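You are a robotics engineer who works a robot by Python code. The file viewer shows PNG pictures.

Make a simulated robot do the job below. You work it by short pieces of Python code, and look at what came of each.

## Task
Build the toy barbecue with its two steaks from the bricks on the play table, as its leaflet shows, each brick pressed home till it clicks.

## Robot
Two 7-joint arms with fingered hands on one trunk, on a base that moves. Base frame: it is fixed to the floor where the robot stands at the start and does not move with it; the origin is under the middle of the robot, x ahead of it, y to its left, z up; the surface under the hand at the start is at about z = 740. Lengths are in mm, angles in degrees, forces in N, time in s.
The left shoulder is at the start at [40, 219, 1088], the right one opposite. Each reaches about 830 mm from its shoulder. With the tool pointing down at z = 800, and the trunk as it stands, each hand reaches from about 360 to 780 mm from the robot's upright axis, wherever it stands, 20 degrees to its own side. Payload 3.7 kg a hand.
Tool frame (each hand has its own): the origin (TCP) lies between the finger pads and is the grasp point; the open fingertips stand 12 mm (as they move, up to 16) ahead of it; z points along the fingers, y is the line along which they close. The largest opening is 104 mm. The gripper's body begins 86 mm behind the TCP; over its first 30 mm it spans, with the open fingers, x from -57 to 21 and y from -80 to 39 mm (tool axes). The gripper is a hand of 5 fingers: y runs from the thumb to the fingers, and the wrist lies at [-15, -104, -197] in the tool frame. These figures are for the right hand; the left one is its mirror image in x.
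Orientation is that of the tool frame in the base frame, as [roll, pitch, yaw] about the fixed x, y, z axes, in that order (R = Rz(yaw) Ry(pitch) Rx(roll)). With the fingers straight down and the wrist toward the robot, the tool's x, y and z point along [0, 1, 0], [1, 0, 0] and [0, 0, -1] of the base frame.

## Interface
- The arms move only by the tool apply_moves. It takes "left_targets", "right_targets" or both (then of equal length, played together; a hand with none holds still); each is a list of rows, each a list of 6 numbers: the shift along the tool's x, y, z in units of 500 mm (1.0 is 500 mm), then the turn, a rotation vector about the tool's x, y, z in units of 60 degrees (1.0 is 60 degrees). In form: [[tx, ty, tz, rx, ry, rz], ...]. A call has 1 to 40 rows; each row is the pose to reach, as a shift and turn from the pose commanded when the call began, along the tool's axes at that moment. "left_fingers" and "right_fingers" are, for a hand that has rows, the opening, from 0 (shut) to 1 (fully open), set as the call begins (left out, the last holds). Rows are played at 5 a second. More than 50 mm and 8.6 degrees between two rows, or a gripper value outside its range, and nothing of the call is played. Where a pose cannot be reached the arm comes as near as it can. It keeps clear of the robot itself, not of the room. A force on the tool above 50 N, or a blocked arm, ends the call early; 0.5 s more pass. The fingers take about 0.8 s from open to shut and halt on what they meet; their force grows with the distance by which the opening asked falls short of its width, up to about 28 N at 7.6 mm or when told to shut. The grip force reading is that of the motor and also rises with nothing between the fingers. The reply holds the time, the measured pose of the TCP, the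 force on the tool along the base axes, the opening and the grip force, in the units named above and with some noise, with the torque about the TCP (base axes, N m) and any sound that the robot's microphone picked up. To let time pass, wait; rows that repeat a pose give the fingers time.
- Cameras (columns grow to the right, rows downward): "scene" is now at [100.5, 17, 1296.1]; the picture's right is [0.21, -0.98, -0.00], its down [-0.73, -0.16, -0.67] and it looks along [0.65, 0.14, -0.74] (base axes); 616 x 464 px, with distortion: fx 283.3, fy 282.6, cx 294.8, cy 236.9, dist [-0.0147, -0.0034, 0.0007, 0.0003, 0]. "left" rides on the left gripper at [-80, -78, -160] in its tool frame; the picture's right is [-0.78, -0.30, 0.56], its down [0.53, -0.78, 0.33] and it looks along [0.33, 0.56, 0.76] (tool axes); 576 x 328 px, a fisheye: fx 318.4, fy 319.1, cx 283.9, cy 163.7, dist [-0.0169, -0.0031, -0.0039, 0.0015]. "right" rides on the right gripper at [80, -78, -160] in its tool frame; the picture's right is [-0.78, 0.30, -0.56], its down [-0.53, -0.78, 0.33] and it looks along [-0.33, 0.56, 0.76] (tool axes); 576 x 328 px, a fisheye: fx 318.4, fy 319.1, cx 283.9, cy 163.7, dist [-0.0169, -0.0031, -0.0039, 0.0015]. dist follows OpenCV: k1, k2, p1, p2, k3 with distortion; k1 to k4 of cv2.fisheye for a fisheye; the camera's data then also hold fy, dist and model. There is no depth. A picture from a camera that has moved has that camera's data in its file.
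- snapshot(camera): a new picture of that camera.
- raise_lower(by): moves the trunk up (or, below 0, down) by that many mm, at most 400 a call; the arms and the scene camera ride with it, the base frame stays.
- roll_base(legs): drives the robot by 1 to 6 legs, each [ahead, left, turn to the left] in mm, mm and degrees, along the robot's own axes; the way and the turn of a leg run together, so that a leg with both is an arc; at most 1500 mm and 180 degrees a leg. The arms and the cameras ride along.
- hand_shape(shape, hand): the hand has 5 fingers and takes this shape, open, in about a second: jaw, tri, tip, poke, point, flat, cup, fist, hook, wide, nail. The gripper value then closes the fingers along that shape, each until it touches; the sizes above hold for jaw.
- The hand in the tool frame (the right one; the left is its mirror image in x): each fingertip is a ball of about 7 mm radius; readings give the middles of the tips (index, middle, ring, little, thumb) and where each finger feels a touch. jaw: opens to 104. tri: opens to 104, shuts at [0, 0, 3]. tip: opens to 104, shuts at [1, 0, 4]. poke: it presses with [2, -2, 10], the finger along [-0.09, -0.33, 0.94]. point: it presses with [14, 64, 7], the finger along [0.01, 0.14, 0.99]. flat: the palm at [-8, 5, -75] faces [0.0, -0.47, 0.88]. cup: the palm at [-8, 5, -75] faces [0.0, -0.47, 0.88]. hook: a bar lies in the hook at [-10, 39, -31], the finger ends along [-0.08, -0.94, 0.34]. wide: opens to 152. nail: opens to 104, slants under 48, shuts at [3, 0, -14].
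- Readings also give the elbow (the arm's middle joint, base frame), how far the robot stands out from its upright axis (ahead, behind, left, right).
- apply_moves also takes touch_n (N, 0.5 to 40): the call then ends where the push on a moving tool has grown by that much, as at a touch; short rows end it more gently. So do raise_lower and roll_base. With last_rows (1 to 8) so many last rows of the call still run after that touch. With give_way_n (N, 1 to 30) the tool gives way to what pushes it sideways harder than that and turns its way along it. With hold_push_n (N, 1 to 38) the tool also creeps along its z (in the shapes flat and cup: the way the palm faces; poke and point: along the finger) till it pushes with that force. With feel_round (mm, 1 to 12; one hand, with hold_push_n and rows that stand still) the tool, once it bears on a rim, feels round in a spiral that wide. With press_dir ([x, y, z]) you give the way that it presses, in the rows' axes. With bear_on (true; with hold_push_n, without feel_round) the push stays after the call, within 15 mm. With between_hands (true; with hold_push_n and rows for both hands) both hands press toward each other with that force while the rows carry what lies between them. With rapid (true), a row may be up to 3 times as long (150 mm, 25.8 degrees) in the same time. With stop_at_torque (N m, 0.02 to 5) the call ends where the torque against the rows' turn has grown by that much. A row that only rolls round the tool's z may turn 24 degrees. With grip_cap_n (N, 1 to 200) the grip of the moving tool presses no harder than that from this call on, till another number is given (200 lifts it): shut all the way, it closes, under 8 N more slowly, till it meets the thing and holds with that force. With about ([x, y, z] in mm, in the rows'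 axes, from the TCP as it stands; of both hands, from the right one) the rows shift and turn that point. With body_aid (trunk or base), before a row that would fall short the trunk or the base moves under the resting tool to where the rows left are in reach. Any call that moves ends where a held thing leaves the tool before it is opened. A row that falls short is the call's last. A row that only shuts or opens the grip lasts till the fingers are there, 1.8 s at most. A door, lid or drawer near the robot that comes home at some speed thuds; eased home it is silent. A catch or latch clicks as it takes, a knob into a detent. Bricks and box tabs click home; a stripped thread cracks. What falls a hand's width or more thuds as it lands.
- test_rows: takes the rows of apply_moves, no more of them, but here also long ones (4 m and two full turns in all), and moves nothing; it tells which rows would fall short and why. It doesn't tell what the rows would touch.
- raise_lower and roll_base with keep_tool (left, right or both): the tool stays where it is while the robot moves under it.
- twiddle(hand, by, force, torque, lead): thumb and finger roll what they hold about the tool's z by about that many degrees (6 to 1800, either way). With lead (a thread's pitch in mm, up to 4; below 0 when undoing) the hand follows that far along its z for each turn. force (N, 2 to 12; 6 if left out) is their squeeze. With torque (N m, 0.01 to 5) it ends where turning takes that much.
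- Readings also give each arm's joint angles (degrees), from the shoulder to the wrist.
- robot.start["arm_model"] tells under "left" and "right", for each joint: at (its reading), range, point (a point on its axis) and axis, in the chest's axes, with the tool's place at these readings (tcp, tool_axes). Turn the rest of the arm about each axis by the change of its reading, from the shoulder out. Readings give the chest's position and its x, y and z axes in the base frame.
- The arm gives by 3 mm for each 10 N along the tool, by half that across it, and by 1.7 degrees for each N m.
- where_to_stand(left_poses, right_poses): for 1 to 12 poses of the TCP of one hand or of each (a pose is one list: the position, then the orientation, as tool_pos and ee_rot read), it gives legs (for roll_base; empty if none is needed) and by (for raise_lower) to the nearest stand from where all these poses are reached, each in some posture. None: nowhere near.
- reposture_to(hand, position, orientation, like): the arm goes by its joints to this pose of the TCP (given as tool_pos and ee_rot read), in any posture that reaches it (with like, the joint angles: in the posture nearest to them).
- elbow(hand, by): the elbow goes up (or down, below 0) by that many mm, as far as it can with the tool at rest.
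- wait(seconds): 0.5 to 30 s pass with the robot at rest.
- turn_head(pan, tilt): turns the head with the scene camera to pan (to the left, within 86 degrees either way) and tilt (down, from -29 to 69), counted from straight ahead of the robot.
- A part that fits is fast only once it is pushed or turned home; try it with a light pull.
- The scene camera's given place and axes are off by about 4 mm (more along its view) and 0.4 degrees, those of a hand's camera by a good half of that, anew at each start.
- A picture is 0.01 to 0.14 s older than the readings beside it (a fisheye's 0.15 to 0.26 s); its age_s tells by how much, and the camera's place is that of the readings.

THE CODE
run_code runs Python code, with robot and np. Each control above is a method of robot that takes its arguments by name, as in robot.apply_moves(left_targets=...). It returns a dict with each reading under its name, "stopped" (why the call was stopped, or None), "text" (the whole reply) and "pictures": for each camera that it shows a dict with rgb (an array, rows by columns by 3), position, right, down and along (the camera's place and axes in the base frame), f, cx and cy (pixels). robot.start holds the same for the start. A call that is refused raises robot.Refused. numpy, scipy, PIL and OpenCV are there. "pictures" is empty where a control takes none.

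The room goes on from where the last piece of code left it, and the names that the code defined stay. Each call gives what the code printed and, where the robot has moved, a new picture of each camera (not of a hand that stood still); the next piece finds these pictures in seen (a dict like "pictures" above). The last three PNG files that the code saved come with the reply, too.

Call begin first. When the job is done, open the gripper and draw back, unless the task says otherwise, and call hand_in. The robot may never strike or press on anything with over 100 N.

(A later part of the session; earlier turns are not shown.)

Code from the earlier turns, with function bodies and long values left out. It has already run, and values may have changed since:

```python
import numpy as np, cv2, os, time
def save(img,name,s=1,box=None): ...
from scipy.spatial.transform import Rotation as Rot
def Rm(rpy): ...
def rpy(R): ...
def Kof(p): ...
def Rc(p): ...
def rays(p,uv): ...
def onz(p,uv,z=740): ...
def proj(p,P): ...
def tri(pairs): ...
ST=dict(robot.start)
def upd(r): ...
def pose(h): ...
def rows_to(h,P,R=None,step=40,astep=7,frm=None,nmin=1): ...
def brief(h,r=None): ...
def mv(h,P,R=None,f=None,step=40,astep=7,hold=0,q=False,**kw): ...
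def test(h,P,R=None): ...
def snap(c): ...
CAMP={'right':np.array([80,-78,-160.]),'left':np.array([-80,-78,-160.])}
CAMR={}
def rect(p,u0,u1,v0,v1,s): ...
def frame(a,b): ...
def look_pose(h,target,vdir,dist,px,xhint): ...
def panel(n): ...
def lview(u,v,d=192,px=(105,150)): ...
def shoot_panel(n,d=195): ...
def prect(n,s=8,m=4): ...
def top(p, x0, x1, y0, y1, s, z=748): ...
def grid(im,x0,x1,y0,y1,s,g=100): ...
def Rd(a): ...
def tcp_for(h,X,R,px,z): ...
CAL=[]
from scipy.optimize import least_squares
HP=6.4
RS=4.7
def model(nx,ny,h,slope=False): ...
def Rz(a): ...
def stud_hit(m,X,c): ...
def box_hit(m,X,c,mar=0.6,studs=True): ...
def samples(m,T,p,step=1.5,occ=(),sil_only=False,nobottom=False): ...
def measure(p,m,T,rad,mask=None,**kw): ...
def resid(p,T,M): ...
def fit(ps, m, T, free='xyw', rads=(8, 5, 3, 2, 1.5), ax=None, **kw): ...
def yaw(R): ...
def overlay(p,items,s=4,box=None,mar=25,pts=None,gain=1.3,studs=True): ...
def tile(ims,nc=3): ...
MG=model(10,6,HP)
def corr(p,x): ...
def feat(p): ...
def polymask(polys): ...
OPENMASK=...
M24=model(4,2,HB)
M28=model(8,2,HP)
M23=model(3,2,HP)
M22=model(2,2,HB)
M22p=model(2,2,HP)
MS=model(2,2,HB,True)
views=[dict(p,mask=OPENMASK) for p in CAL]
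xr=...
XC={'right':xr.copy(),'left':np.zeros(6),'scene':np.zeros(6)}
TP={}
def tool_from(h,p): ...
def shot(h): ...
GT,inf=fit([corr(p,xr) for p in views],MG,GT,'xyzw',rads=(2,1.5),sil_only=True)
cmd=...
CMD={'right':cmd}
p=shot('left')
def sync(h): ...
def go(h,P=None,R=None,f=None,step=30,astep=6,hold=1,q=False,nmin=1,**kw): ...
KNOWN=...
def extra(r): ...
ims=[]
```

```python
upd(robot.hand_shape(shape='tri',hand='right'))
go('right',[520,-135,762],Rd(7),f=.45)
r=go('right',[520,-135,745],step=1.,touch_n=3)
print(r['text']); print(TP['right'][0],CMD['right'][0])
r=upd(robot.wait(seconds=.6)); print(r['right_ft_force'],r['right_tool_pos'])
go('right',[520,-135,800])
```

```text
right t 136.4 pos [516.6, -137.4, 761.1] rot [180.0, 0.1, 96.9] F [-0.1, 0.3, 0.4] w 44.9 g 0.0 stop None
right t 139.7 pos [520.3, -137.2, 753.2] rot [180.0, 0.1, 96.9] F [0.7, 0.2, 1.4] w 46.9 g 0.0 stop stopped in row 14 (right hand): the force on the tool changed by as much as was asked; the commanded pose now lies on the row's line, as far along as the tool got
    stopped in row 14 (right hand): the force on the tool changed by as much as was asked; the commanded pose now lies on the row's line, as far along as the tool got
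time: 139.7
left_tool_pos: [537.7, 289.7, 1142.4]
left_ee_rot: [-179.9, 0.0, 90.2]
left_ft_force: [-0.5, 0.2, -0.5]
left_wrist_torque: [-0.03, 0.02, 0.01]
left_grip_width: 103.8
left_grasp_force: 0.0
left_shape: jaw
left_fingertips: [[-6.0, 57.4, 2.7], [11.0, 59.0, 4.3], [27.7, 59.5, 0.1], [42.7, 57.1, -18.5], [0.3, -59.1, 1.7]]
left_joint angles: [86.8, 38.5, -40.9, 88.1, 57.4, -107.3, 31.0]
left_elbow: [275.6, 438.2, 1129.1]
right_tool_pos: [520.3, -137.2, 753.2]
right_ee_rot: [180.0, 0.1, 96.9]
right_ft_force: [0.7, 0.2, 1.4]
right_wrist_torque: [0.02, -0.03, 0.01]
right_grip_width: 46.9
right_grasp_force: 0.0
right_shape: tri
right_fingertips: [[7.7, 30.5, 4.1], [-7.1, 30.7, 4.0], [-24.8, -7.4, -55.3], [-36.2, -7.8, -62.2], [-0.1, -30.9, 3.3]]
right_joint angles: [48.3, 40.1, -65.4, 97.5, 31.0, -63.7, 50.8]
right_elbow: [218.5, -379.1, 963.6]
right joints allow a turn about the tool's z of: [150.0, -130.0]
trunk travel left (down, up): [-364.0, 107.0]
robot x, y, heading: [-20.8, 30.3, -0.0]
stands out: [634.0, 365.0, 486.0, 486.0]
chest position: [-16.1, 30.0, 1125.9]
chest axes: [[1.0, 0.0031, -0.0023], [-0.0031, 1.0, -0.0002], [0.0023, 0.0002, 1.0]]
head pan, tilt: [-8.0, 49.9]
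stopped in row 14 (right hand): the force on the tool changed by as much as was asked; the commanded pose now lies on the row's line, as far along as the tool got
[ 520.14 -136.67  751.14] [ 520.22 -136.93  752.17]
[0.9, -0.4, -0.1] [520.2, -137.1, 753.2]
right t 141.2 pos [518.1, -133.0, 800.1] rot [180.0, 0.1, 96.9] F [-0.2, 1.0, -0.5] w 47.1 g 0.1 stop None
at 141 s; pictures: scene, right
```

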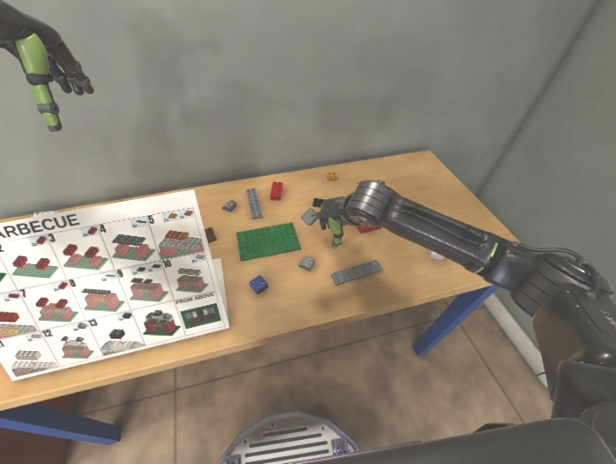

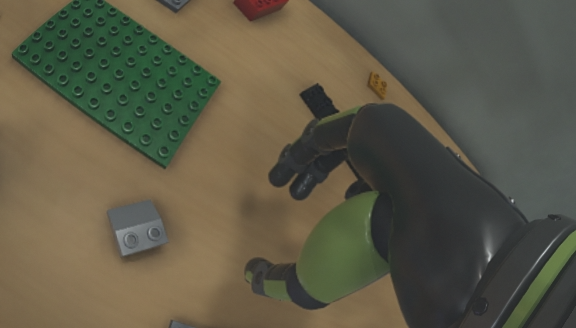

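```python
ZT=740.4
GT=(np.array([565.05,20.65,ZT]),Rz(-83.43))
def TT(x,y,a,z=None): return (np.array([x,y,ZT if z is None else z],float),Rz(a))
PC={ 'R7':[M24,TT(582,-257,97)],'R5':[M24,TT(757.4,-18.6,-11.1)],'R4':[M24,TT(594,266,67)],'R3':[M24,TT(716,322,115)],'R2':[M24,TT(725,462,105)],
 'R1':[M24,TT(620,684,123)],'R6':[M24,TT(305,665,45)],'W1':[M24,TT(727,652,90)],'W2':[M24,TT(613,581,18)],'W3':[M24,TT(478,-408,-25)],
 'grey1':[M28,TT(717.3,53.1,7.5)],'grey2':[M28,TT(436,-183,102)],'blackP':[M28,TT(679,-180,73)],'black':[M22,TT(586,-367,20)],
 'yellow':[M22p,TT(812,-203,0)],'orange':[M22p,TT(759,-298,18)],'Br3':[M23,TT(604.4,179.4,19.1)],'Br2':[M22p,TT(630,478,10)],
 'S1':[MS,TT(708,124,150)],'S2':[MS,TT(476,-64,45)],'blue':[M22,TT(429.2,51.2,32.5)],'whiteP':[M22p,TT(538,426,-5)]}
def slot(ic,jc,z,turn=0):
    return (GT[0]+GT[1]@np.array([(ic-4.5)*16,(jc-2.5)*16,z]),GT[1]@Rz(turn))
def look(h,name,a,z=830,px=None,f=None,rads=(12,8,5,3,2,1.5),move=True):
    m,T=PC[name]
    if px is None: px=(195,150) if h=='right' else (373,150)
    if move:
        R=Rd(a); go(h,tcp_for(h,T[0]+[0,0,m['h']/2],R,px,z),R,f=f,hold=3)
    p=shot(h); T2,inf=fit([p],m,T,'xyw',rads=rads,sil_only=True); T2,inf=fit([p],m,T2,'xyw',rads=(2,1.5))
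    print(name,T2[0],round(yaw(T2[1]),1),'moved',T2[0]-T[0],inf['n'],inf['med']); PC[name][1]=T2
    return overlay(p,[(m,T2)],s=400,mar=15)
im=look('right','R7',7,f=.6); save(im,'a.png')
c=CMD['right']; T=slot(7.5,2.5,HP)
r=robot.test_rows(right_targets=rows_to('right',T[0]+[0,0,18],Rd(96.6),60,12,frm=c)); print(r['text'])
```

```text
right t 144.0 pos [534.3, -320.2, 830.8] rot [180.0, 0.0, 97.3] F [0.2, 0.7, 0.4] w 60.6 g 0.2 stop None
R7 [ 581.14 -260.6   740.4 ] 101.5 moved [-0.86 -3.6   0.  ] 180 0.15
every row is in reach
right fingertips at the last pose, as now bent (base frame): [[557.0, 11.0, 760.0], [574.0, 13.0, 760.0], [595.0, -30.0, 819.0], [606.0, -30.0, 826.0], [574.0, -65.0, 761.0]]
at 144 s; pictures: scene, right, a.png
```

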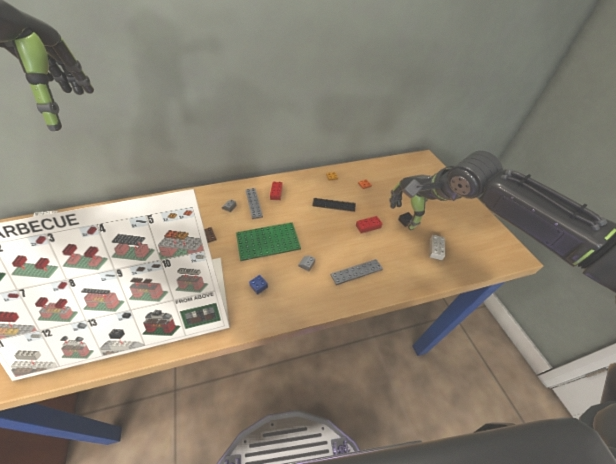

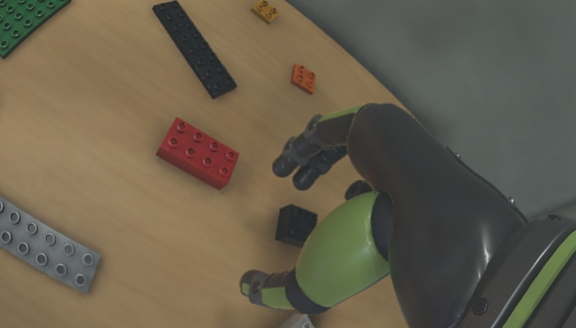

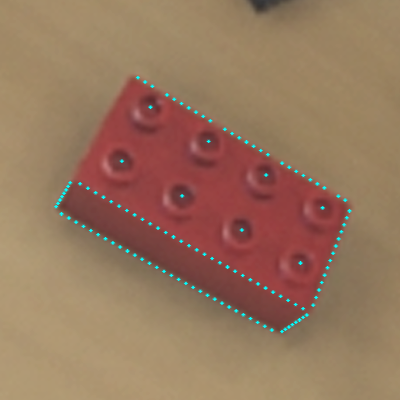

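```python
T=PC['R7'][1]; a=yaw(T[1])-90
go('right',T[0]+[0,0,55],Rd(a),f=.5,hold=2)
p=shot('right'); print(p['tp']); ims=[overlay(p,[(M24,T)],s=450,mar=35)]
go('right',T[0]+[0,0,17.5],step=8,touch_n=4,hold=2)
p=shot('right'); print(p['tp']); ims.append(overlay(p,[(M24,T)],s=450,mar=35))
r=go('right',f=0,hold=4); print(r['right_fingertips'])
p=shot('right'); print(p['tp']); ims.append(overlay(p,[(M24,T)],s=450,mar=35))
r=go('right',T[0]+[0,0,60],step=10,hold=2); print(r['right_fingertips'])
save(tile(ims),'a.png')
```

```text
right t 145.2 pos [580.4, -259.1, 794.7] rot [179.9, -0.1, 101.6] F [0.5, 0.7, 0.6] w 51.4 g 0.0 stop None
[ 582.65 -256.87  795.33]
right t 147.3 pos [580.3, -258.1, 756.8] rot [179.9, -0.1, 101.6] F [1.0, 0.3, 0.2] w 51.4 g 0.1 stop None
[ 582.65 -259.18  756.45]
right t 150.7 pos [581.4, -258.7, 756.1] rot [179.9, -0.1, 101.5] F [-0.9, 0.5, -0.4] w 0.0 g 28.2 stop None
[[8.5, 2.5, 4.1], [-8.1, 1.4, 2.6], [-24.7, -5.8, -64.1], [-36.6, -6.1, -69.4], [-0.4, -1.1, 1.7]]
[ 581.23 -258.29  756.72]
right t 152.2 pos [582.2, -261.2, 800.9] rot [179.9, -0.1, 101.5] F [0.7, -0.5, 0.0] w 0.0 g 27.7 stop None
[[8.5, 2.5, 4.1], [-8.1, 1.4, 2.6], [-24.9, -5.0, -66.6], [-37.1, -5.0, -71.0], [-0.4, -1.1, 1.7]]
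at 152 s; pictures: scene, right, a.png
```

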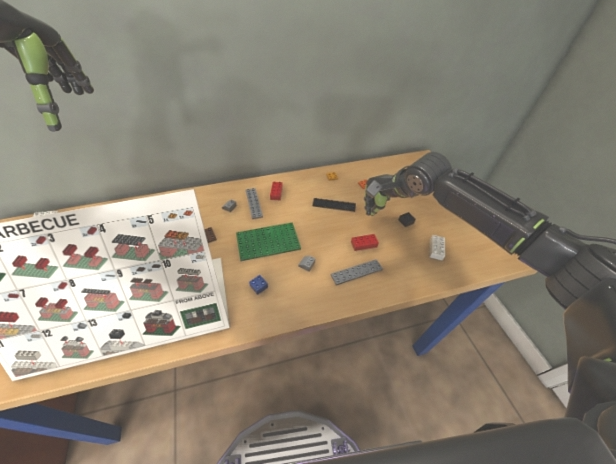

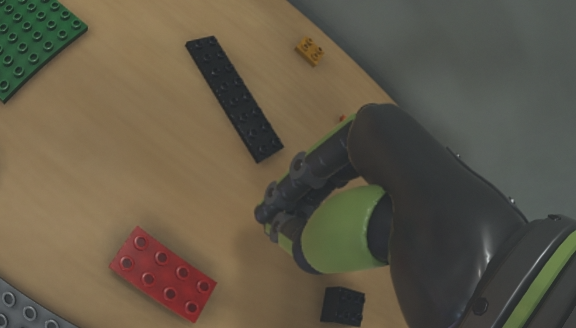

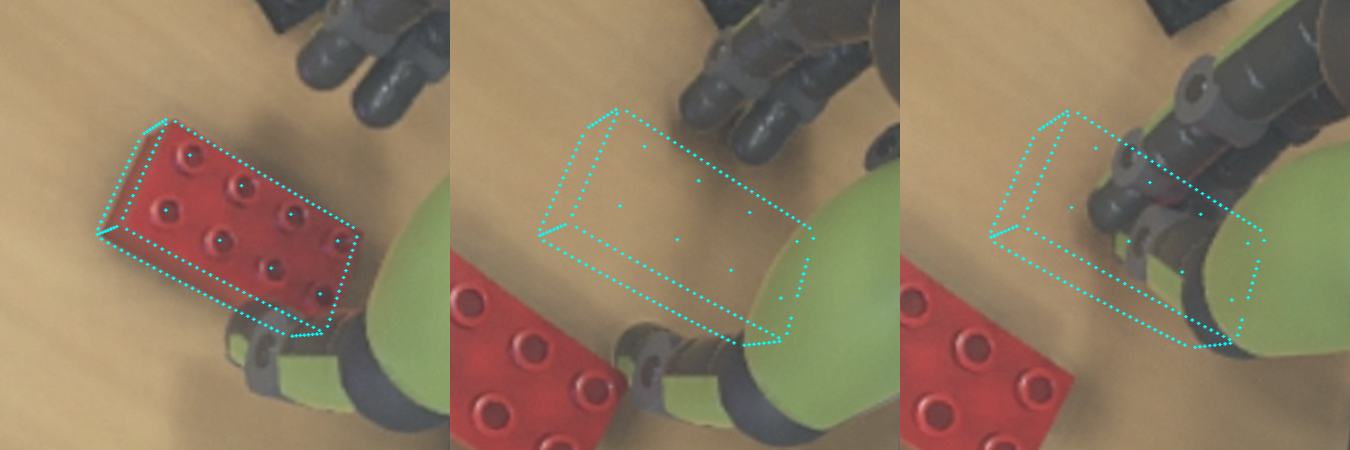

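```python
p=shot('right'); X=onz(p,[(163,272)],ZT+19)[0]; print(X)
PC['R7'][1]=TT(X[0],X[1],97)
ims=[look('right','R7',7,move=False)]
go('right',[560,-300,850],f=.55)
ims.append(look('right','R7',7))
sc2=shot('scene')
im=overlay(sc2,[(m,T) for m,T in PC.values()]+[(MG,GT)],s=4.5,box=(190,150,470,310),studs=False,gain=1)
save(tile(ims),'a.png'); save(im,'b.png')
```

```text
[ 523.33 -229.6   759.4 ]
R7 [ 522.83 -231.87  740.4 ] 93.9 moved [-0.5  -2.28  0.  ] 142 0.29
right t 153.5 pos [560.3, -299.3, 849.7] rot [179.9, -0.1, 101.6] F [0.4, 0.1, 0.2] w 56.3 g 0.1 stop None
right t 154.7 pos [473.9, -292.1, 828.0] rot [-179.9, 0.0, 97.1] F [0.0, 0.1, 0.0] w 56.5 g 0.0 stop None
R7 [ 521.4  -231.93  740.4 ] 94.6 moved [-1.43 -0.06  0.  ] 177 0.2
at 155 s; pictures: scene, right, a.png, b.png
```

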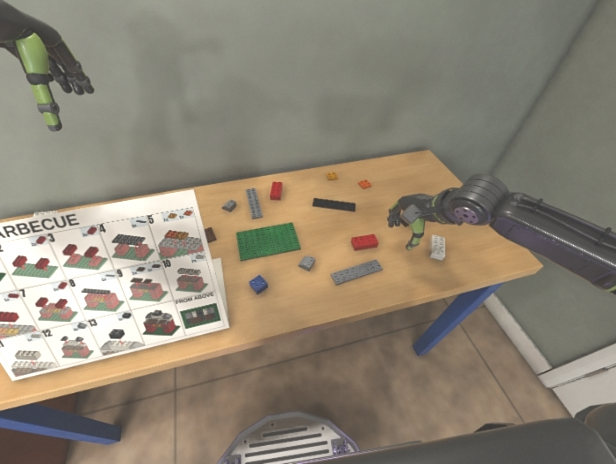

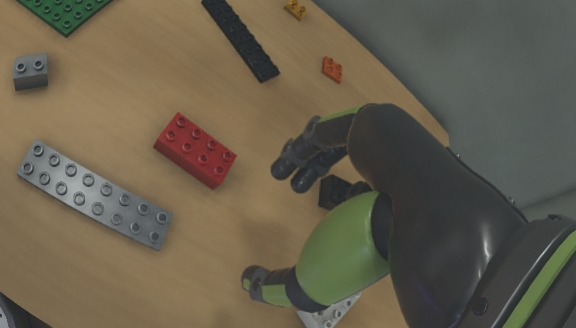

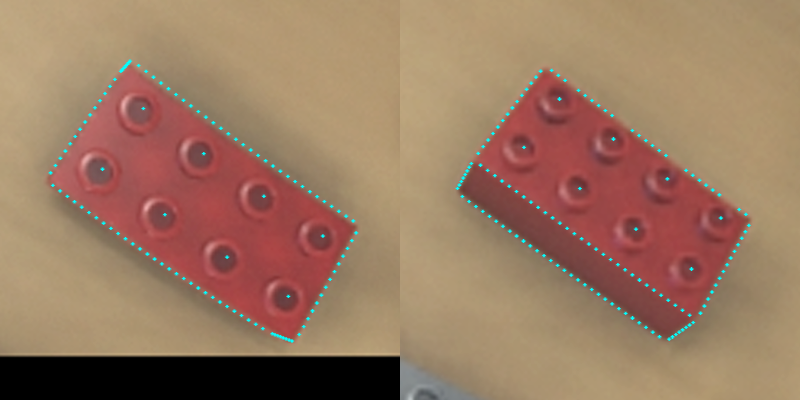

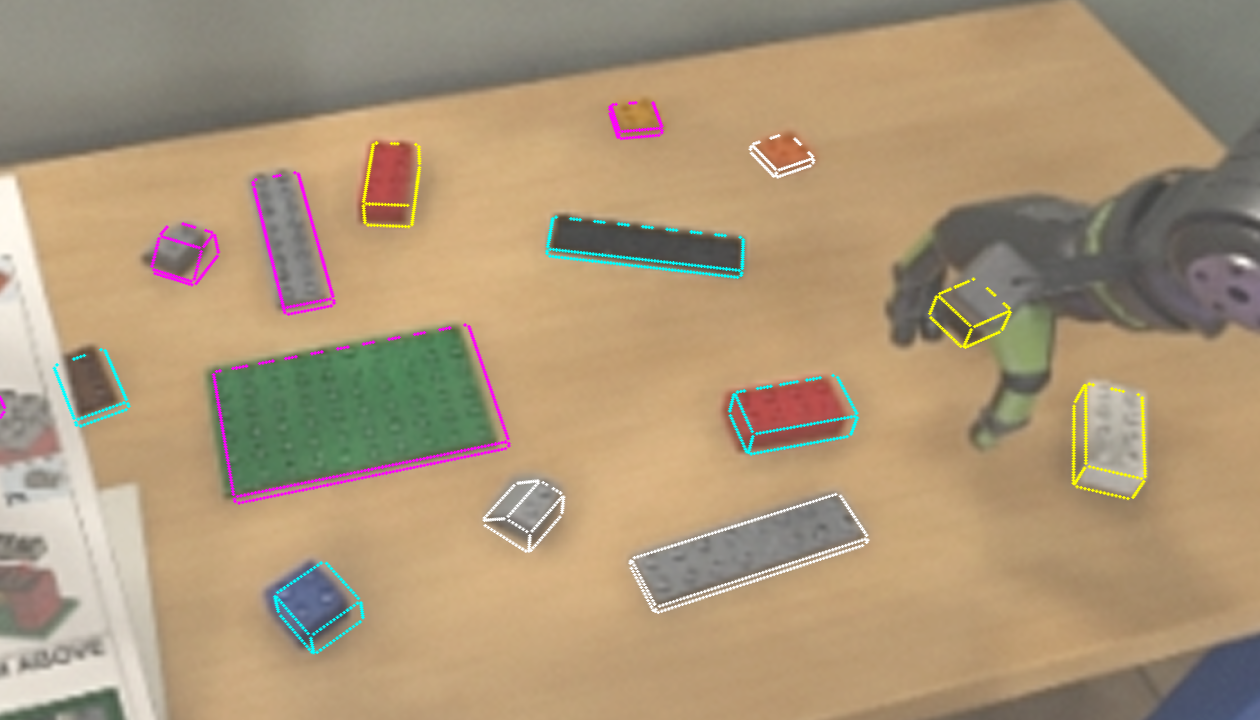

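```python
T=PC['R7'][1]; a=yaw(T[1])-90
go('right',T[0]+[0,0,55],Rd(a),f=.5,hold=2)
p=shot('right'); print(p['tp']); ims=[overlay(p,[(M24,T)],s=450,mar=35)]
go('right',T[0]+[0,0,33],step=8,touch_n=4,hold=2)
p=shot('right'); print(p['tp']); ims.append(overlay(p,[(M24,T)],s=450,mar=35))
go('right',T[0]+[0,0,17.5],step=8,touch_n=4,hold=2)
p=shot('right'); print(p['tp']); ims.append(overlay(p,[(M24,T)],s=450,mar=35))
save(tile(ims),'a.png')
```

```text
right t 156.5 pos [520.4, -228.0, 794.7] rot [-179.8, -0.2, 94.8] F [-0.3, 0.0, 0.6] w 51.6 g 0.0 stop None
[ 521.34 -227.87  795.58]
right t 157.9 pos [521.5, -229.6, 772.1] rot [-179.8, -0.2, 94.8] F [-0.4, 0.4, 0.2] w 51.6 g 0.1 stop None
[ 522.04 -230.85  771.5 ]
right t 159.1 pos [521.6, -229.4, 758.0] rot [-179.8, -0.3, 94.8] F [0.8, -0.4, -0.6] w 51.6 g 0.0 stop None
[ 523.12 -229.39  756.43]
at 159 s; pictures: scene, right, a.png
```

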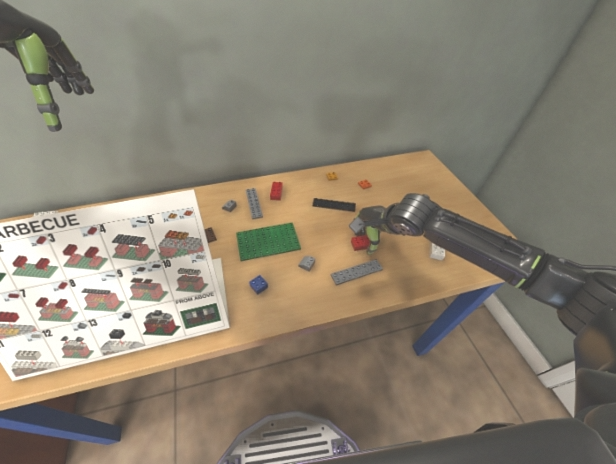

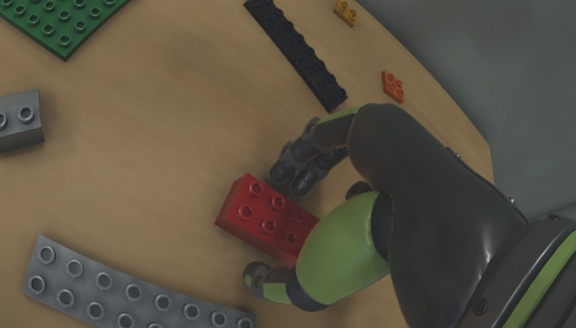

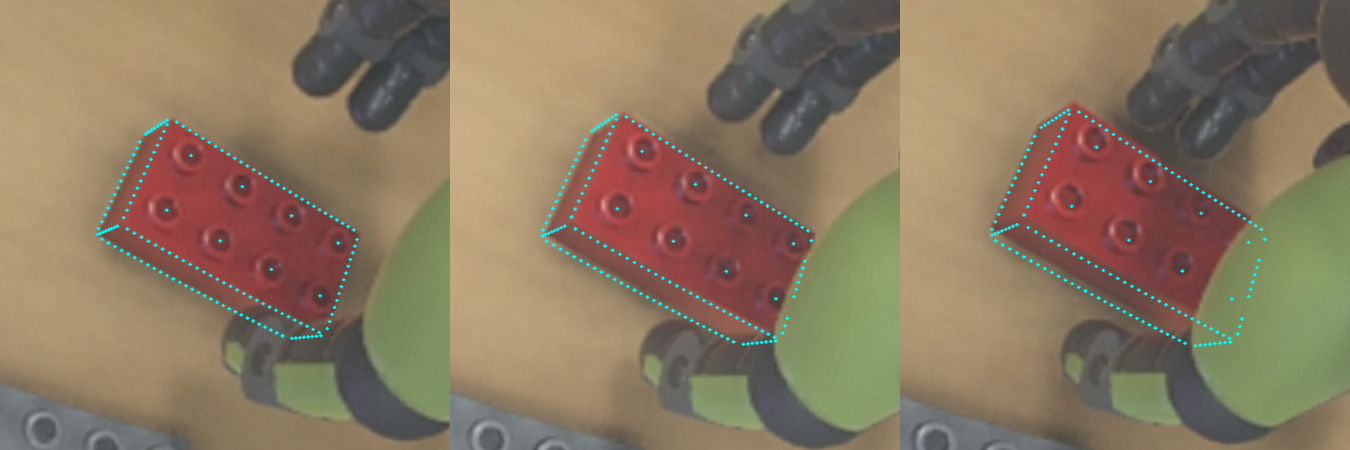

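```python
r=go('right',f=0,hold=4); print(r['right_fingertips'])
pa=shot('right'); print(pa['tp'])
r=go('right',T[0]+[0,0,60],step=10,hold=2); print(r['right_fingertips'])
pb=shot('right'); print(pb['tp'])
def compose(A,B): return (A[0]+A[1]@B[0],A[1]@B[1])
def inv(A): return (-A[1].T@A[0],A[1].T)
def tool(p): return (p['tp'],p['tR'])
H=compose(inv(tool(pa)),T); print(H[0])
save(tile([overlay(pa,[(M24,T)],s=650,mar=35),overlay(pb,[(M24,compose(tool(pb),H))],s=650,mar=35)]),'a.png')
```

```text
right t 161.5 pos [521.7, -229.5, 758.3] rot [-179.8, -0.3, 94.8] F [0.6, 0.6, 0.1] w 22.1 g 28.4 stop None
    right_touch: [[8.0, 14.1, 3.7], [-9.1, 14.7, 2.4], -, -, [0.5, -16.5, 3.5]]
[[7.1, 17.4, 3.1], [-9.5, 19.4, 2.8], [-25.1, -6.1, -64.7], [-35.7, -5.9, -69.3], [0.4, -22.1, 3.0]]
[ 523.07 -229.58  756.75]
right t 163.0 pos [521.5, -230.9, 800.4] rot [-179.8, -0.2, 94.8] F [-0.3, -0.1, -0.7] w 22.1 g 27.9 stop None
    right_touch: [[7.0, 14.6, 4.1], [-8.7, 14.5, 3.4], -, -, [0.3, -17.1, 2.8]]
[[8.3, 19.4, 4.0], [-9.5, 19.4, 2.8], [-25.2, -3.6, -66.0], [-37.6, -6.2, -70.9], [0.4, -22.1, 3.0]]
[ 521.07 -230.63  801.05]
[-2.29 -1.83 16.34]
at 163 s; pictures: scene, right, a.png
```

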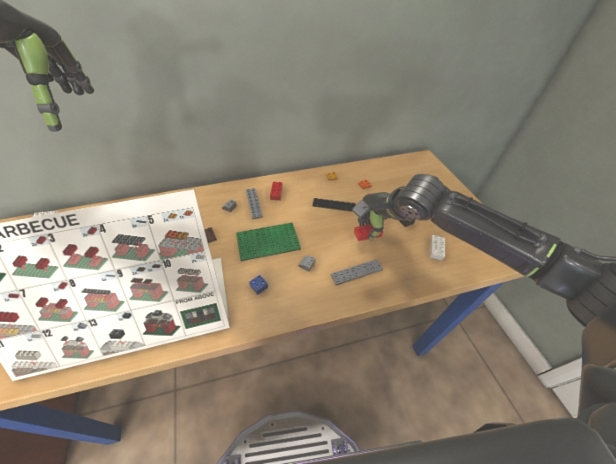

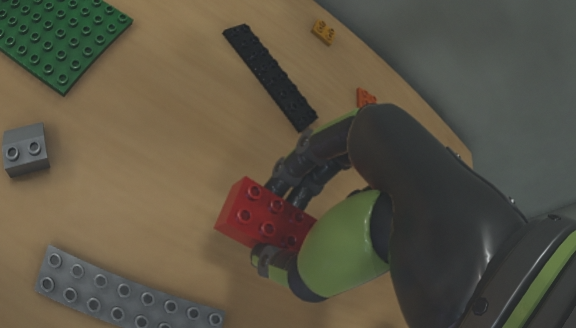

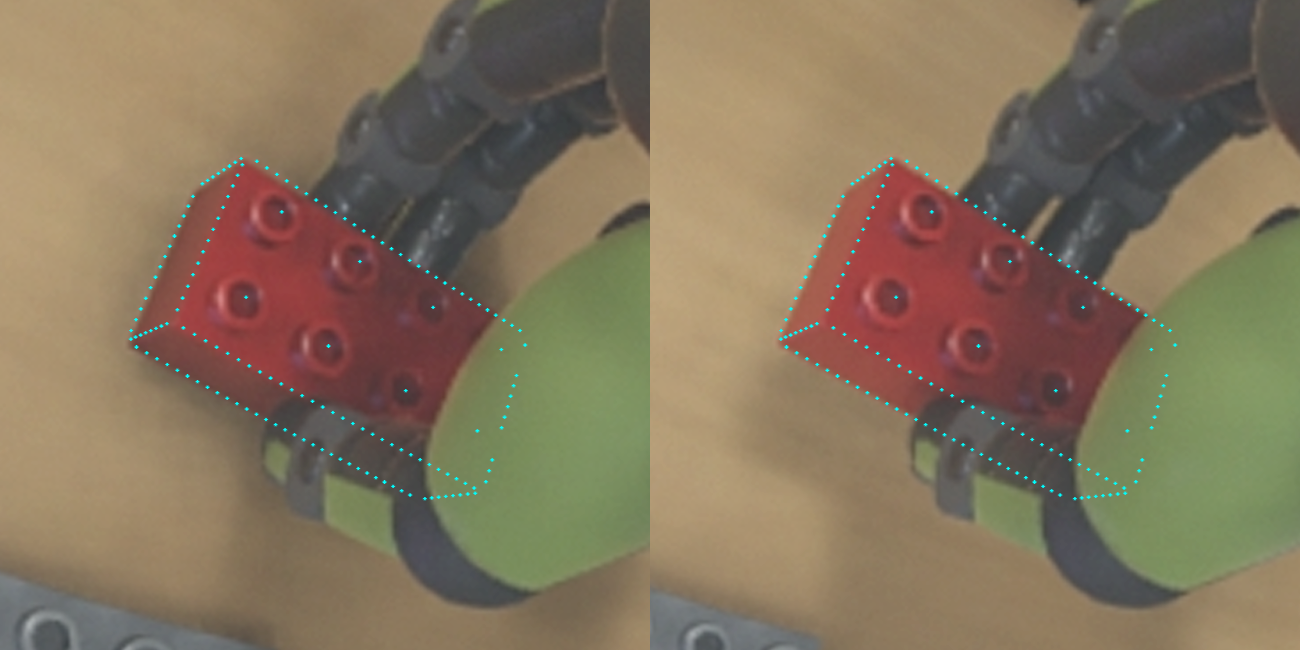

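```python
HS=3.4
def handmask(p,fingers=True,tips=None):
    h=p['hand']; tips=np.array(ST[h+'_fingertips'] if tips is None else tips,float)
    uv=proj(p,tips@p['tR'].T+p['tp']); sg=1
    if h=='left': uv[:,0]=567.8-uv[:,0]
    m=np.zeros((328,600),np.uint8)
    def hull(pts): cv2.fillConvexPoly(m,cv2.convexHull(np.array(pts,np.float32).round().astype(np.int32)),1)
    def circ(c,r): return [(c[0]+r*np.cos(t),c[1]+r*np.sin(t)) for t in np.linspace(0,6.28,16)]
    cv2.fillPoly(m,[np.array([(345,130),(356,103),(375,98),(402,104),(470,160),(600,210),(600,328),(385,328),(382,280),(325,306),(296,296),(291,262),(299,232),(322,206),(346,190),(342,170)],np.int32)],1)
    t=uv[4]; hull(circ(t,17)+circ(t+[3,14],19)+circ((t+[305,290])/2+[0,4],19)+circ((305,281),24))
    if fingers:
        nf={'tri':2,'tip':1,'nail':1}.get(ST[h+'_shape'],4)
        for k in range(nf): hull(circ(uv[k],15)+circ(uv[k]+[16,-24],16)+[(316,114),(356,105),(350,180)])
    m=m>0
    if h=='left': m=np.concatenate([m[:,568::-1],np.ones((328,7),bool)*m[:,:1]],1)
    return m[:,:576]
def bodymask(p,m,T,mar=3):
    V=np.array([e[0] for e in m['E']]+[np.r_[s+d,m['h']+HS] for s in m['st'] for d in([RS,0],[-RS,0],[0,RS],[0,-RS])])
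    M=np.zeros(p['rgb'].shape[:2],np.uint8); cv2.fillConvexPoly(M,cv2.convexHull(proj(p,V@T[1].T+T[0]).round().astype(np.int32)),1)
    return cv2.dilate(M,np.ones((2*mar+1,2*mar+1),np.uint8))>0
def inhand(p,m,H,free='xyw',rads=(6,4,2.5,1.5)):
    q=dict(p,mask=handmask(p,False)); T,inf=fit([q],m,compose(tool(p),H),free,rads=rads,ax=p['tR']); return compose(inv(tool(p)),T),inf
def hdesc(H): return 'H',H[0],rpy(Rm([180,0,0])@H[1])
H,inf=inhand(pb,M24,H); print(*hdesc(H),inf['n'],inf['med'])
H6,inf=inhand(pb,M24,H,'xyzuvw',(2,1.5)); print(*hdesc(H6),inf['n'],inf['med'])
def near_sym(T,Rref,n=2):
    c=[T[1]@Rz(k*360/n) for k in range(n)]; return (T[0],max(c,key=lambda R:np.trace(R.T@Rref)))
TG=near_sym(slot(7.5,2.5,HP,90),Rd(96.6)@H[1])
def toolfor(TG,H,dz=0): t=compose(TG,inv(H)); return t[0]+[0,0,dz],t[1]
P,R=toolfor(TG,H,60); print(P,rpy(R))
go('right',CMD['right'][0]+[0,0,25]); go('right',P,R,astep=5)
go('right',*toolfor(TG,H,14),step=10,hold=3)
p=shot('right'); H,inf=inhand(p,M24,H); print(*hdesc(H))
Tb=compose(tool(p),H); mk=handmask(p)|bodymask(p,M24,Tb)
Tp,inf=fit([dict(p,mask=mk)],MG,GT,'xyw',rads=(4,2.5,1.5),sil_only=True); print(Tp[0],yaw(Tp[1]),inf['n'],inf['med'])
im=p['rgb'].copy(); im[mk]=im[mk]//2+np.array([0,0,80],np.uint8)
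save(tile([overlay(p,[(MG,Tp),(M24,Tb)],s=3,box=(120,0,400,328)),cv2.resize(im,None,fx=1.2,fy=1.2)]),'a.png')
```

```text
H [-2.52 -1.94 16.34] [-0.12  0.28  0.44] 117 0.13
H [-3.22 -1.11 18.01] [0.04 1.52 0.4 ] 122 0.04
[567.9  -25.33 823.15] [-179.88   -0.28 -173.87]
right t 163.6 pos [521.7, -231.0, 826.0] rot [-179.9, -0.2, 94.8] F [-0.6, -0.6, 0.0] w 22.1 g 28.1 stop None
    right_touch: [[8.2, 14.7, 4.7], [-9.0, 14.7, 3.4], -, -, [0.3, -16.4, 3.3]]
right t 168.6 pos [568.0, -24.6, 822.0] rot [-179.7, -0.3, -173.8] F [0.3, -0.6, 0.2] w 22.1 g 27.8 stop None
    right_touch: [[8.6, 14.7, 3.7], [-8.7, 15.2, 4.0], -, -, [-0.9, -16.7, 3.2]]
right t 171.1 pos [568.8, -24.1, 776.0] rot [-179.7, -0.3, -173.8] F [0.0, 0.8, -0.9] w 21.5 g 28.2 stop None
    right_touch: [[9.9, 14.3, 3.7], [-8.9, 14.5, 2.9], -, -, [0.0, -17.0, 4.0]]
H [-1.97 -2.22 16.34] [-0.12  0.28  1.96]
[565.31  22.33 740.4 ] -83.59977732813864 175 0.09
at 171 s; pictures: scene, right, a.png
```

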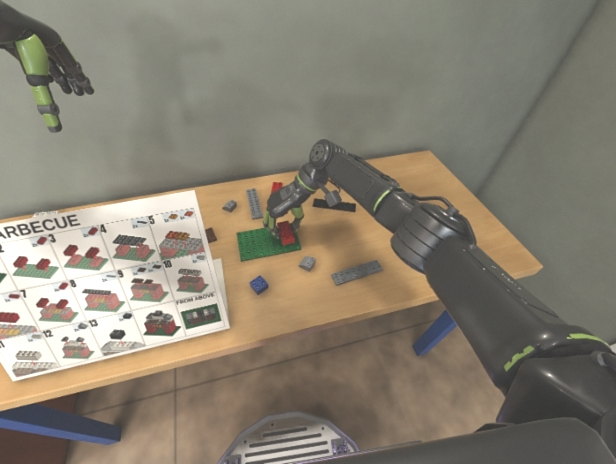

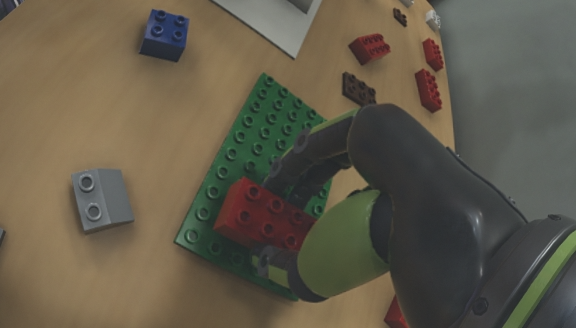

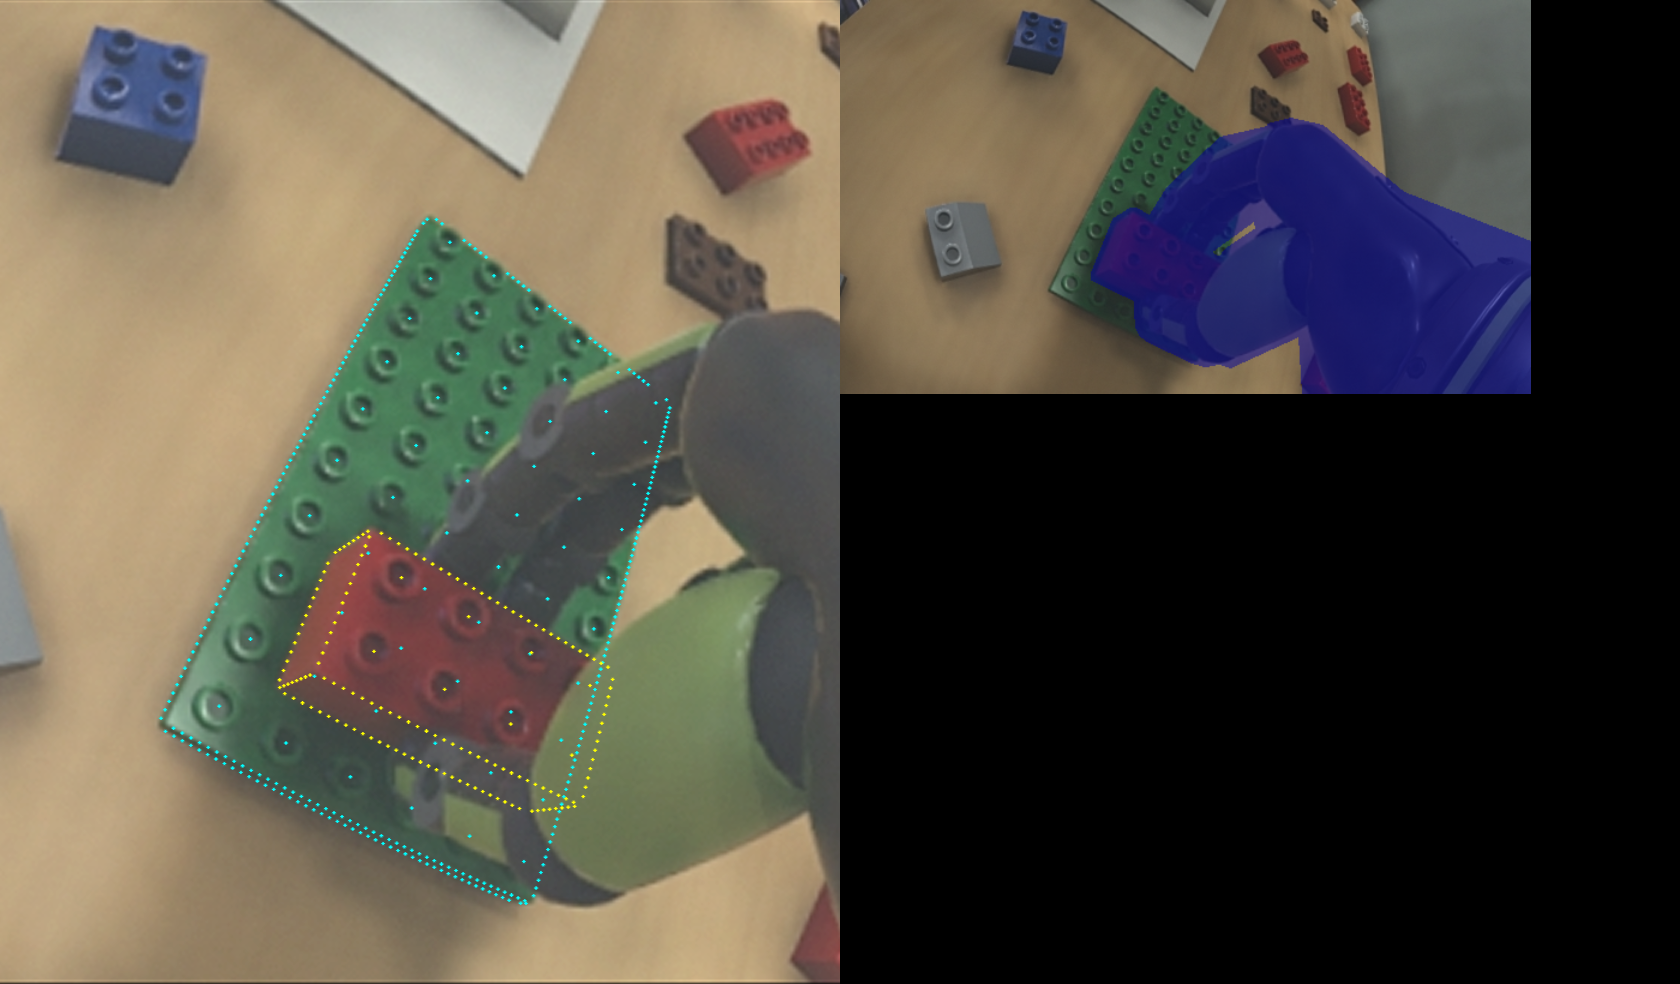

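```python
BUILT=[]   # (name, model, pose in the plate's frame)
def fit_scene(p,mk,T0,free='xyzw',rads=(4,2.5,1.5),use=None):
    items=[(MG,(np.zeros(3),np.eye(3)))]+[(m,L) for n,m,L in BUILT]
    idx=['xyzuvw'.index(c) for c in free]; q=dict(p,mask=mk); T=T0
    def app(T,x):
        v=np.zeros(6);v[idx]=x
        return T[0]+v[:3],Rot.from_rotvec(v[3:],degrees=True).as_matrix()@T[1]
    for rad in rads:
        W=[(m,compose(T,L)) for m,L in items]; Ms=[]
        for k,(m,L) in enumerate(items):
            M=measure(q,m,W[k][1],rad,occ=W[:k]+W[k+1:],sil_only=(k==0))
            if M is not None and len(M['X']): Ms.append((L,M))
        f=lambda x:np.concatenate([resid(p,compose(app(T,x),L),M) for L,M in Ms]+[x*.02]+([[(app(T,x)[0][2]-ZT)*1.0]] if 'z' in free else []))
        s=least_squares(f,np.zeros(len(idx)),loss='cauchy',f_scale=max(.3,rad/5)); T=app(T,s.x)
    return T,dict(n=len(s.fun),med=round(float(np.median(np.abs(s.fun))),2))
def local(ic,jc,z,turn=0): return (np.array([(ic-4.5)*16,(jc-2.5)*16,z]),Rz(turn))
HELD={}
def observe(h,L,free='xyw'):
    m,H=HELD[h]; p=shot(h); H,inf=inhand(p,m,H,free,rads=(4,2.5,1.5)); HELD[h]=(m,H)
    Tb=compose(tool(p),H); mk=handmask(p)|bodymask(p,m,Tb)
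    Tp,inf2=fit_scene(p,mk,GT)
    TG=compose(Tp,L); d=Tb[0]-TG[0]; rv=Rot.from_matrix(Tb[1]@TG[1].T).as_rotvec(degrees=True)
    print('  err(i,j,z)',Tp[1].T@d,'rot',rv,'| H',H[0],inf['med'],'| plate',Tp[0],round(yaw(Tp[1]),2),inf2['n'],inf2['med'])
    return dict(p=p,Tb=Tb,Tp=Tp,d=d,rv=rv,TG=TG)
def servo(h,L,dz,n=4,tol=.45,free='xyw'):
    for k in range(n+1):
        o=observe(h,L,free); e=o['d']-[0,0,dz]
        if k==n or (np.hypot(*e[:2])<tol and abs(o['rv'][2])<.45 and abs(e[2])<1.2): return o
        P,R=CMD[h]; dR=Rz(-o['rv'][2]); arm=o['Tb'][0]-o['p']['tp']
        go(h,P-e+arm-dR@arm,dR@R,step=3,hold=2,q=True)
def show(o,h='right',s=650,mar=40):
    return overlay(o['p'],[(HELD[h][0],o['Tb']),(MG,o['Tp'])]+[(m,compose(o['Tp'],L)) for n,m,L in BUILT[-2:]],s=s,mar=mar,studs=False)
HELD['right']=(M24,(np.array([-2.5,-1.7,17.4]),H[1]))
L=near_sym(local(7.5,2.5,HP,90),GT[1].T@CMD['right'][1]@H[1])
o=servo('right',L,7.)
save(show(o),'a.png')
```

```text
err(i,j,z) [ 0.33 -1.48 11.52] rot [-0.08 -0.16  1.97] | H [-2.27 -1.66 17.4 ] 0.07 | plate [565.35  22.49 740.1 ] -83.59 173 0.09
  err(i,j,z) [-0.41 -0.95  7.74] rot [-0.12  0.04  0.12] | H [-2.28 -1.66 17.4 ] 0.08 | plate [565.04  22.83 740.38] -83.6 180 0.08
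  err(i,j,z) [ 0.84 -1.45  8.04] rot [-0.12  0.01 -1.93] | H [-1.51 -1.96 17.4 ] 0.07 | plate [565.1   23.62 739.71] -83.64 179 0.08
  err(i,j,z) [-0.62 -0.49  6.91] rot [-0.31  0.09 -0.47] | H [-1.52 -1.96 17.4 ] 0.07 | plate [566.05  21.79 740.57] -83.47 179 0.1
  err(i,j,z) [0.56 1.23 7.86] rot [-0.26  0.15  0.06] | H [-1.54 -1.98 17.4 ] 0.05 | plate [565.6   23.28 738.11] -83.51 175 0.09
at 174 s; pictures: scene, right, a.png
```

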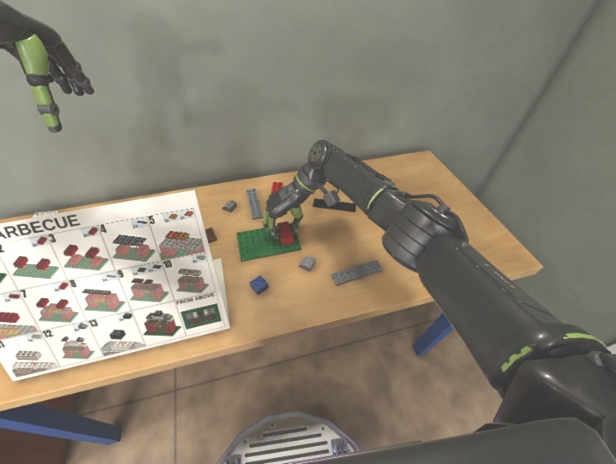

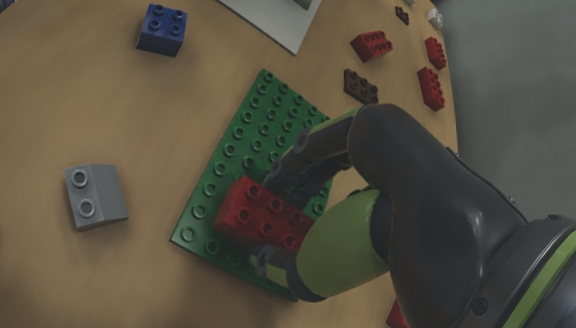

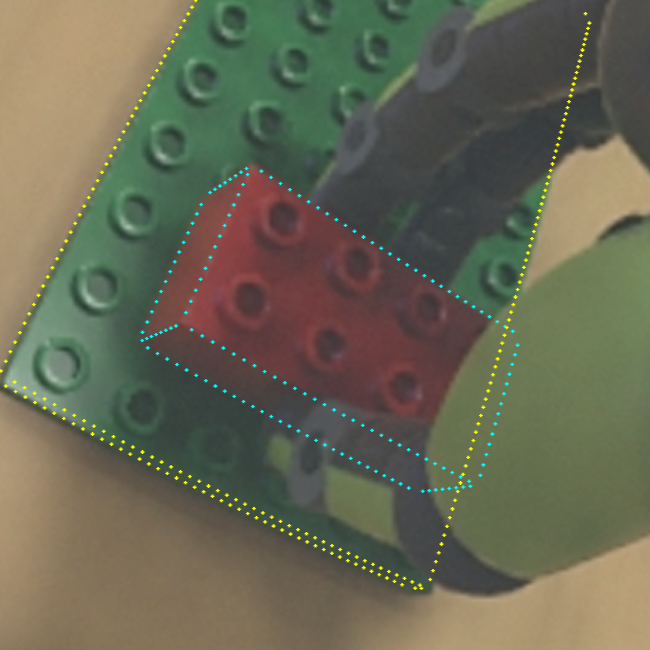

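```python
def servo(h,L,dz,n=4,tol=.55,free='xyw',gain=.7):
    for k in range(n+1):
        o=observe(h,L,free); e=o['d']-[0,0,dz]
        if k==n or (np.hypot(*e[:2])<tol and abs(o['rv'][2])<.5 and abs(e[2])<1.5): return o
        if np.hypot(*e[:2])<2.5: e[:2]*=gain
        P,R=CMD[h]; dR=Rz(-o['rv'][2]); arm=o['Tb'][0]-o['p']['tp']
        go(h,P-e+arm-dR@arm,dR@R,step=3,hold=2,q=True)
o=servo('right',L,6.5,n=3)
r=go('right',CMD['right'][0]-[0,0,8],step=.7,touch_n=3)
o=observe('right',L); save(show(o),'a.png')
```

```text
err(i,j,z) [0.53 1.23 7.87] rot [-0.26  0.15  0.1 ] | H [-1.53 -1.95 17.4 ] 0.07 | plate [565.6   23.27 738.11] -83.51 175 0.09
  err(i,j,z) [ 0.13 -0.05  4.97] rot [-0.27  0.05 -6.29] | H [-1.62 -2.06 17.4 ] 0.08 | plate [567.04  22.2  741.13] -83.5 170 0.08
  err(i,j,z) [-1.2   1.11  6.5 ] rot [0.12 0.28 4.91] | H [-1.83 -1.85 17.4 ] 0.08 | plate [565.9   22.34 739.01] -83.63 188 0.08
  err(i,j,z) [-0.4   0.17  7.08] rot [-0.16  0.13  0.1 ] | H [-1.92 -1.87 17.4 ] 0.07 | plate [565.97  23.39 739.56] -83.53 190 0.08
right t 179.3 pos [570.2, -22.6, 767.0] rot [-179.8, -0.3, -172.0] F [-0.1, 0.2, 1.5] w 21.9 g 27.9 stop stopped in row 8 (right hand): the force on the tool changed by as much as was asked; the commanded pose now lies on the row's line, as far along as the tool got
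    right_touch: [[9.1, 14.7, 3.9], [-8.2, 15.2, 4.2], -, -, [-0.4, -16.3, 3.1]] | stopped in row 8 (right hand): the force on the tool changed by as much as was asked; the commanded pose now lies on the row's line, as far along as the tool got
  err(i,j,z) [-2.02  0.75  3.87] rot [-0.22  0.02  2.93] | H [-2.37 -1.59 17.4 ] 0.07 | plate [566.16  21.47 738.5 ] -83.5 197 0.09
at 179 s; pictures: scene, a.png
```

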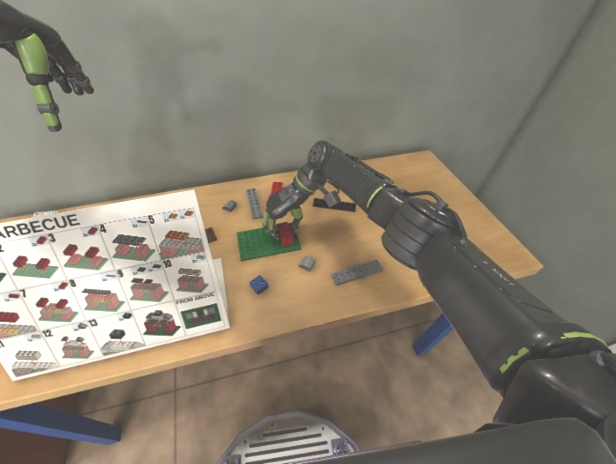

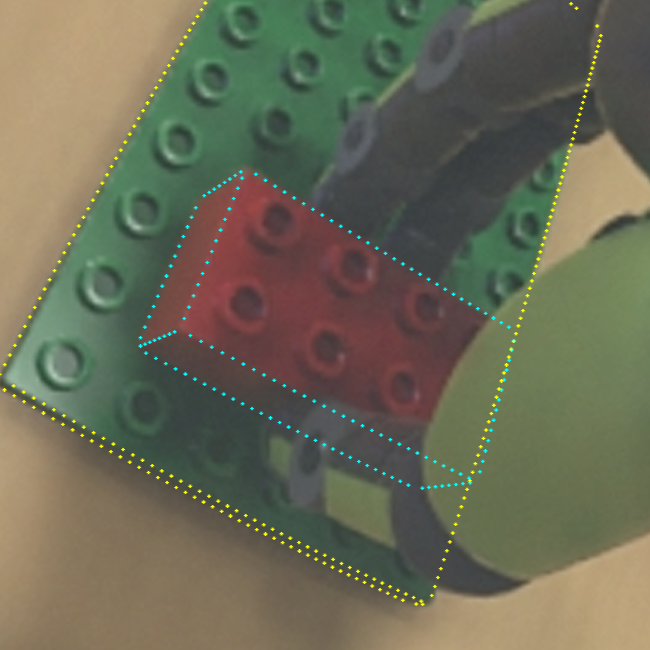

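```python
go('right',CMD['right'][0]+[0,0,5],step=3)
def watch(n=6):
    for i in range(n):
        r=upd(robot.wait(seconds=.5)); p=shot('right'); m,H=HELD['right']; H,inf=inhand(p,m,H,rads=(5,3,1.5)); HELD['right']=(m,H)
        print(H[0],rpy(Rm([180,0,0])@H[1])[2].round(2),inf['med'],r['right_grasp_force'],r['right_grip_width'],[r['right_fingertips'][k] for k in(0,1,4)])
watch()
go('right',f=0,grip_cap_n=12,hold=3)
watch()
```

```text
right t 180.0 pos [570.3, -23.5, 772.3] rot [-179.7, -0.3, -172.1] F [0.2, 0.2, -0.5] w 21.8 g 28.3 stop None
    right_touch: [[9.2, 14.3, 3.8], [-9.1, 13.9, 4.2], -, -, [0.4, -17.1, 3.1]]
[-1.41 -1.69 17.4 ] -0.76 0.08 27.9 21.6 [[10.1, 19.3, 4.2], [-8.3, 19.5, 3.7], [2.3, -22.5, 2.8]]
[-1.4  -1.68 17.4 ] -0.71 0.07 27.8 21.6 [[10.1, 19.3, 4.2], [-8.3, 19.5, 3.7], [2.3, -22.5, 2.8]]
[-1.37 -1.7  17.4 ] -0.75 0.08 27.6 21.6 [[10.1, 19.3, 4.2], [-8.3, 19.5, 3.7], [2.3, -22.5, 2.8]]
[-1.39 -1.68 17.4 ] -0.73 0.08 28.1 21.6 [[10.1, 19.3, 4.2], [-8.3, 19.5, 3.7], [2.3, -22.5, 2.8]]
[-1.55 -1.69 17.4 ] -0.47 0.08 27.7 21.6 [[9.8, 18.1, 3.7], [-8.3, 19.5, 3.7], [0.7, -22.5, 2.8]]
[-1.72 -1.66 17.4 ] -0.02 0.08 28.0 21.6 [[9.8, 18.1, 3.7], [-8.3, 19.5, 3.7], [0.7, -22.5, 2.8]]
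right t 184.3 pos [570.3, -23.1, 772.2] rot [-179.7, -0.4, -172.2] F [-0.6, 0.2, -0.1] w 24.5 g 12.4 stop None
    right_touch: [[8.9, 13.9, 5.3], [-7.7, 14.3, 4.7], -, -, [0.5, -17.7, 3.7]]
[-2.12 -2.42 17.4 ] -0.79 0.08 12.3 25.7 [[9.0, 18.7, 3.4], [-8.3, 19.5, 3.7], [1.1, -22.6, 2.6]]
[-2.04 -2.34 17.4 ] -1.14 0.06 11.8 25.7 [[9.0, 18.7, 3.4], [-8.3, 19.5, 3.7], [1.1, -22.6, 2.6]]
[-2.03 -2.33 17.4 ] -1.13 0.08 12.5 25.7 [[9.0, 18.7, 3.4], [-8.3, 19.5, 3.7], [1.1, -22.6, 2.6]]
[-2.03 -2.3  17.4 ] -1.13 0.1 12.3 25.5 [[9.1, 18.0, 3.5], [-8.3, 19.5, 3.7], [1.1, -22.6, 2.6]]
[-2.42 -2.56 17.4 ] 0.06 0.1 11.9 25.5 [[9.1, 18.0, 3.5], [-8.1, 18.0, 3.9], [-0.2, -22.6, 3.1]]
[-2.41 -2.57 17.4 ] 0.08 0.09 12.0 25.5 [[9.1, 18.0, 3.5], [-8.1, 18.0, 3.9], [-0.2, -22.6, 3.1]]
at 187 s; pictures: scene, right
```

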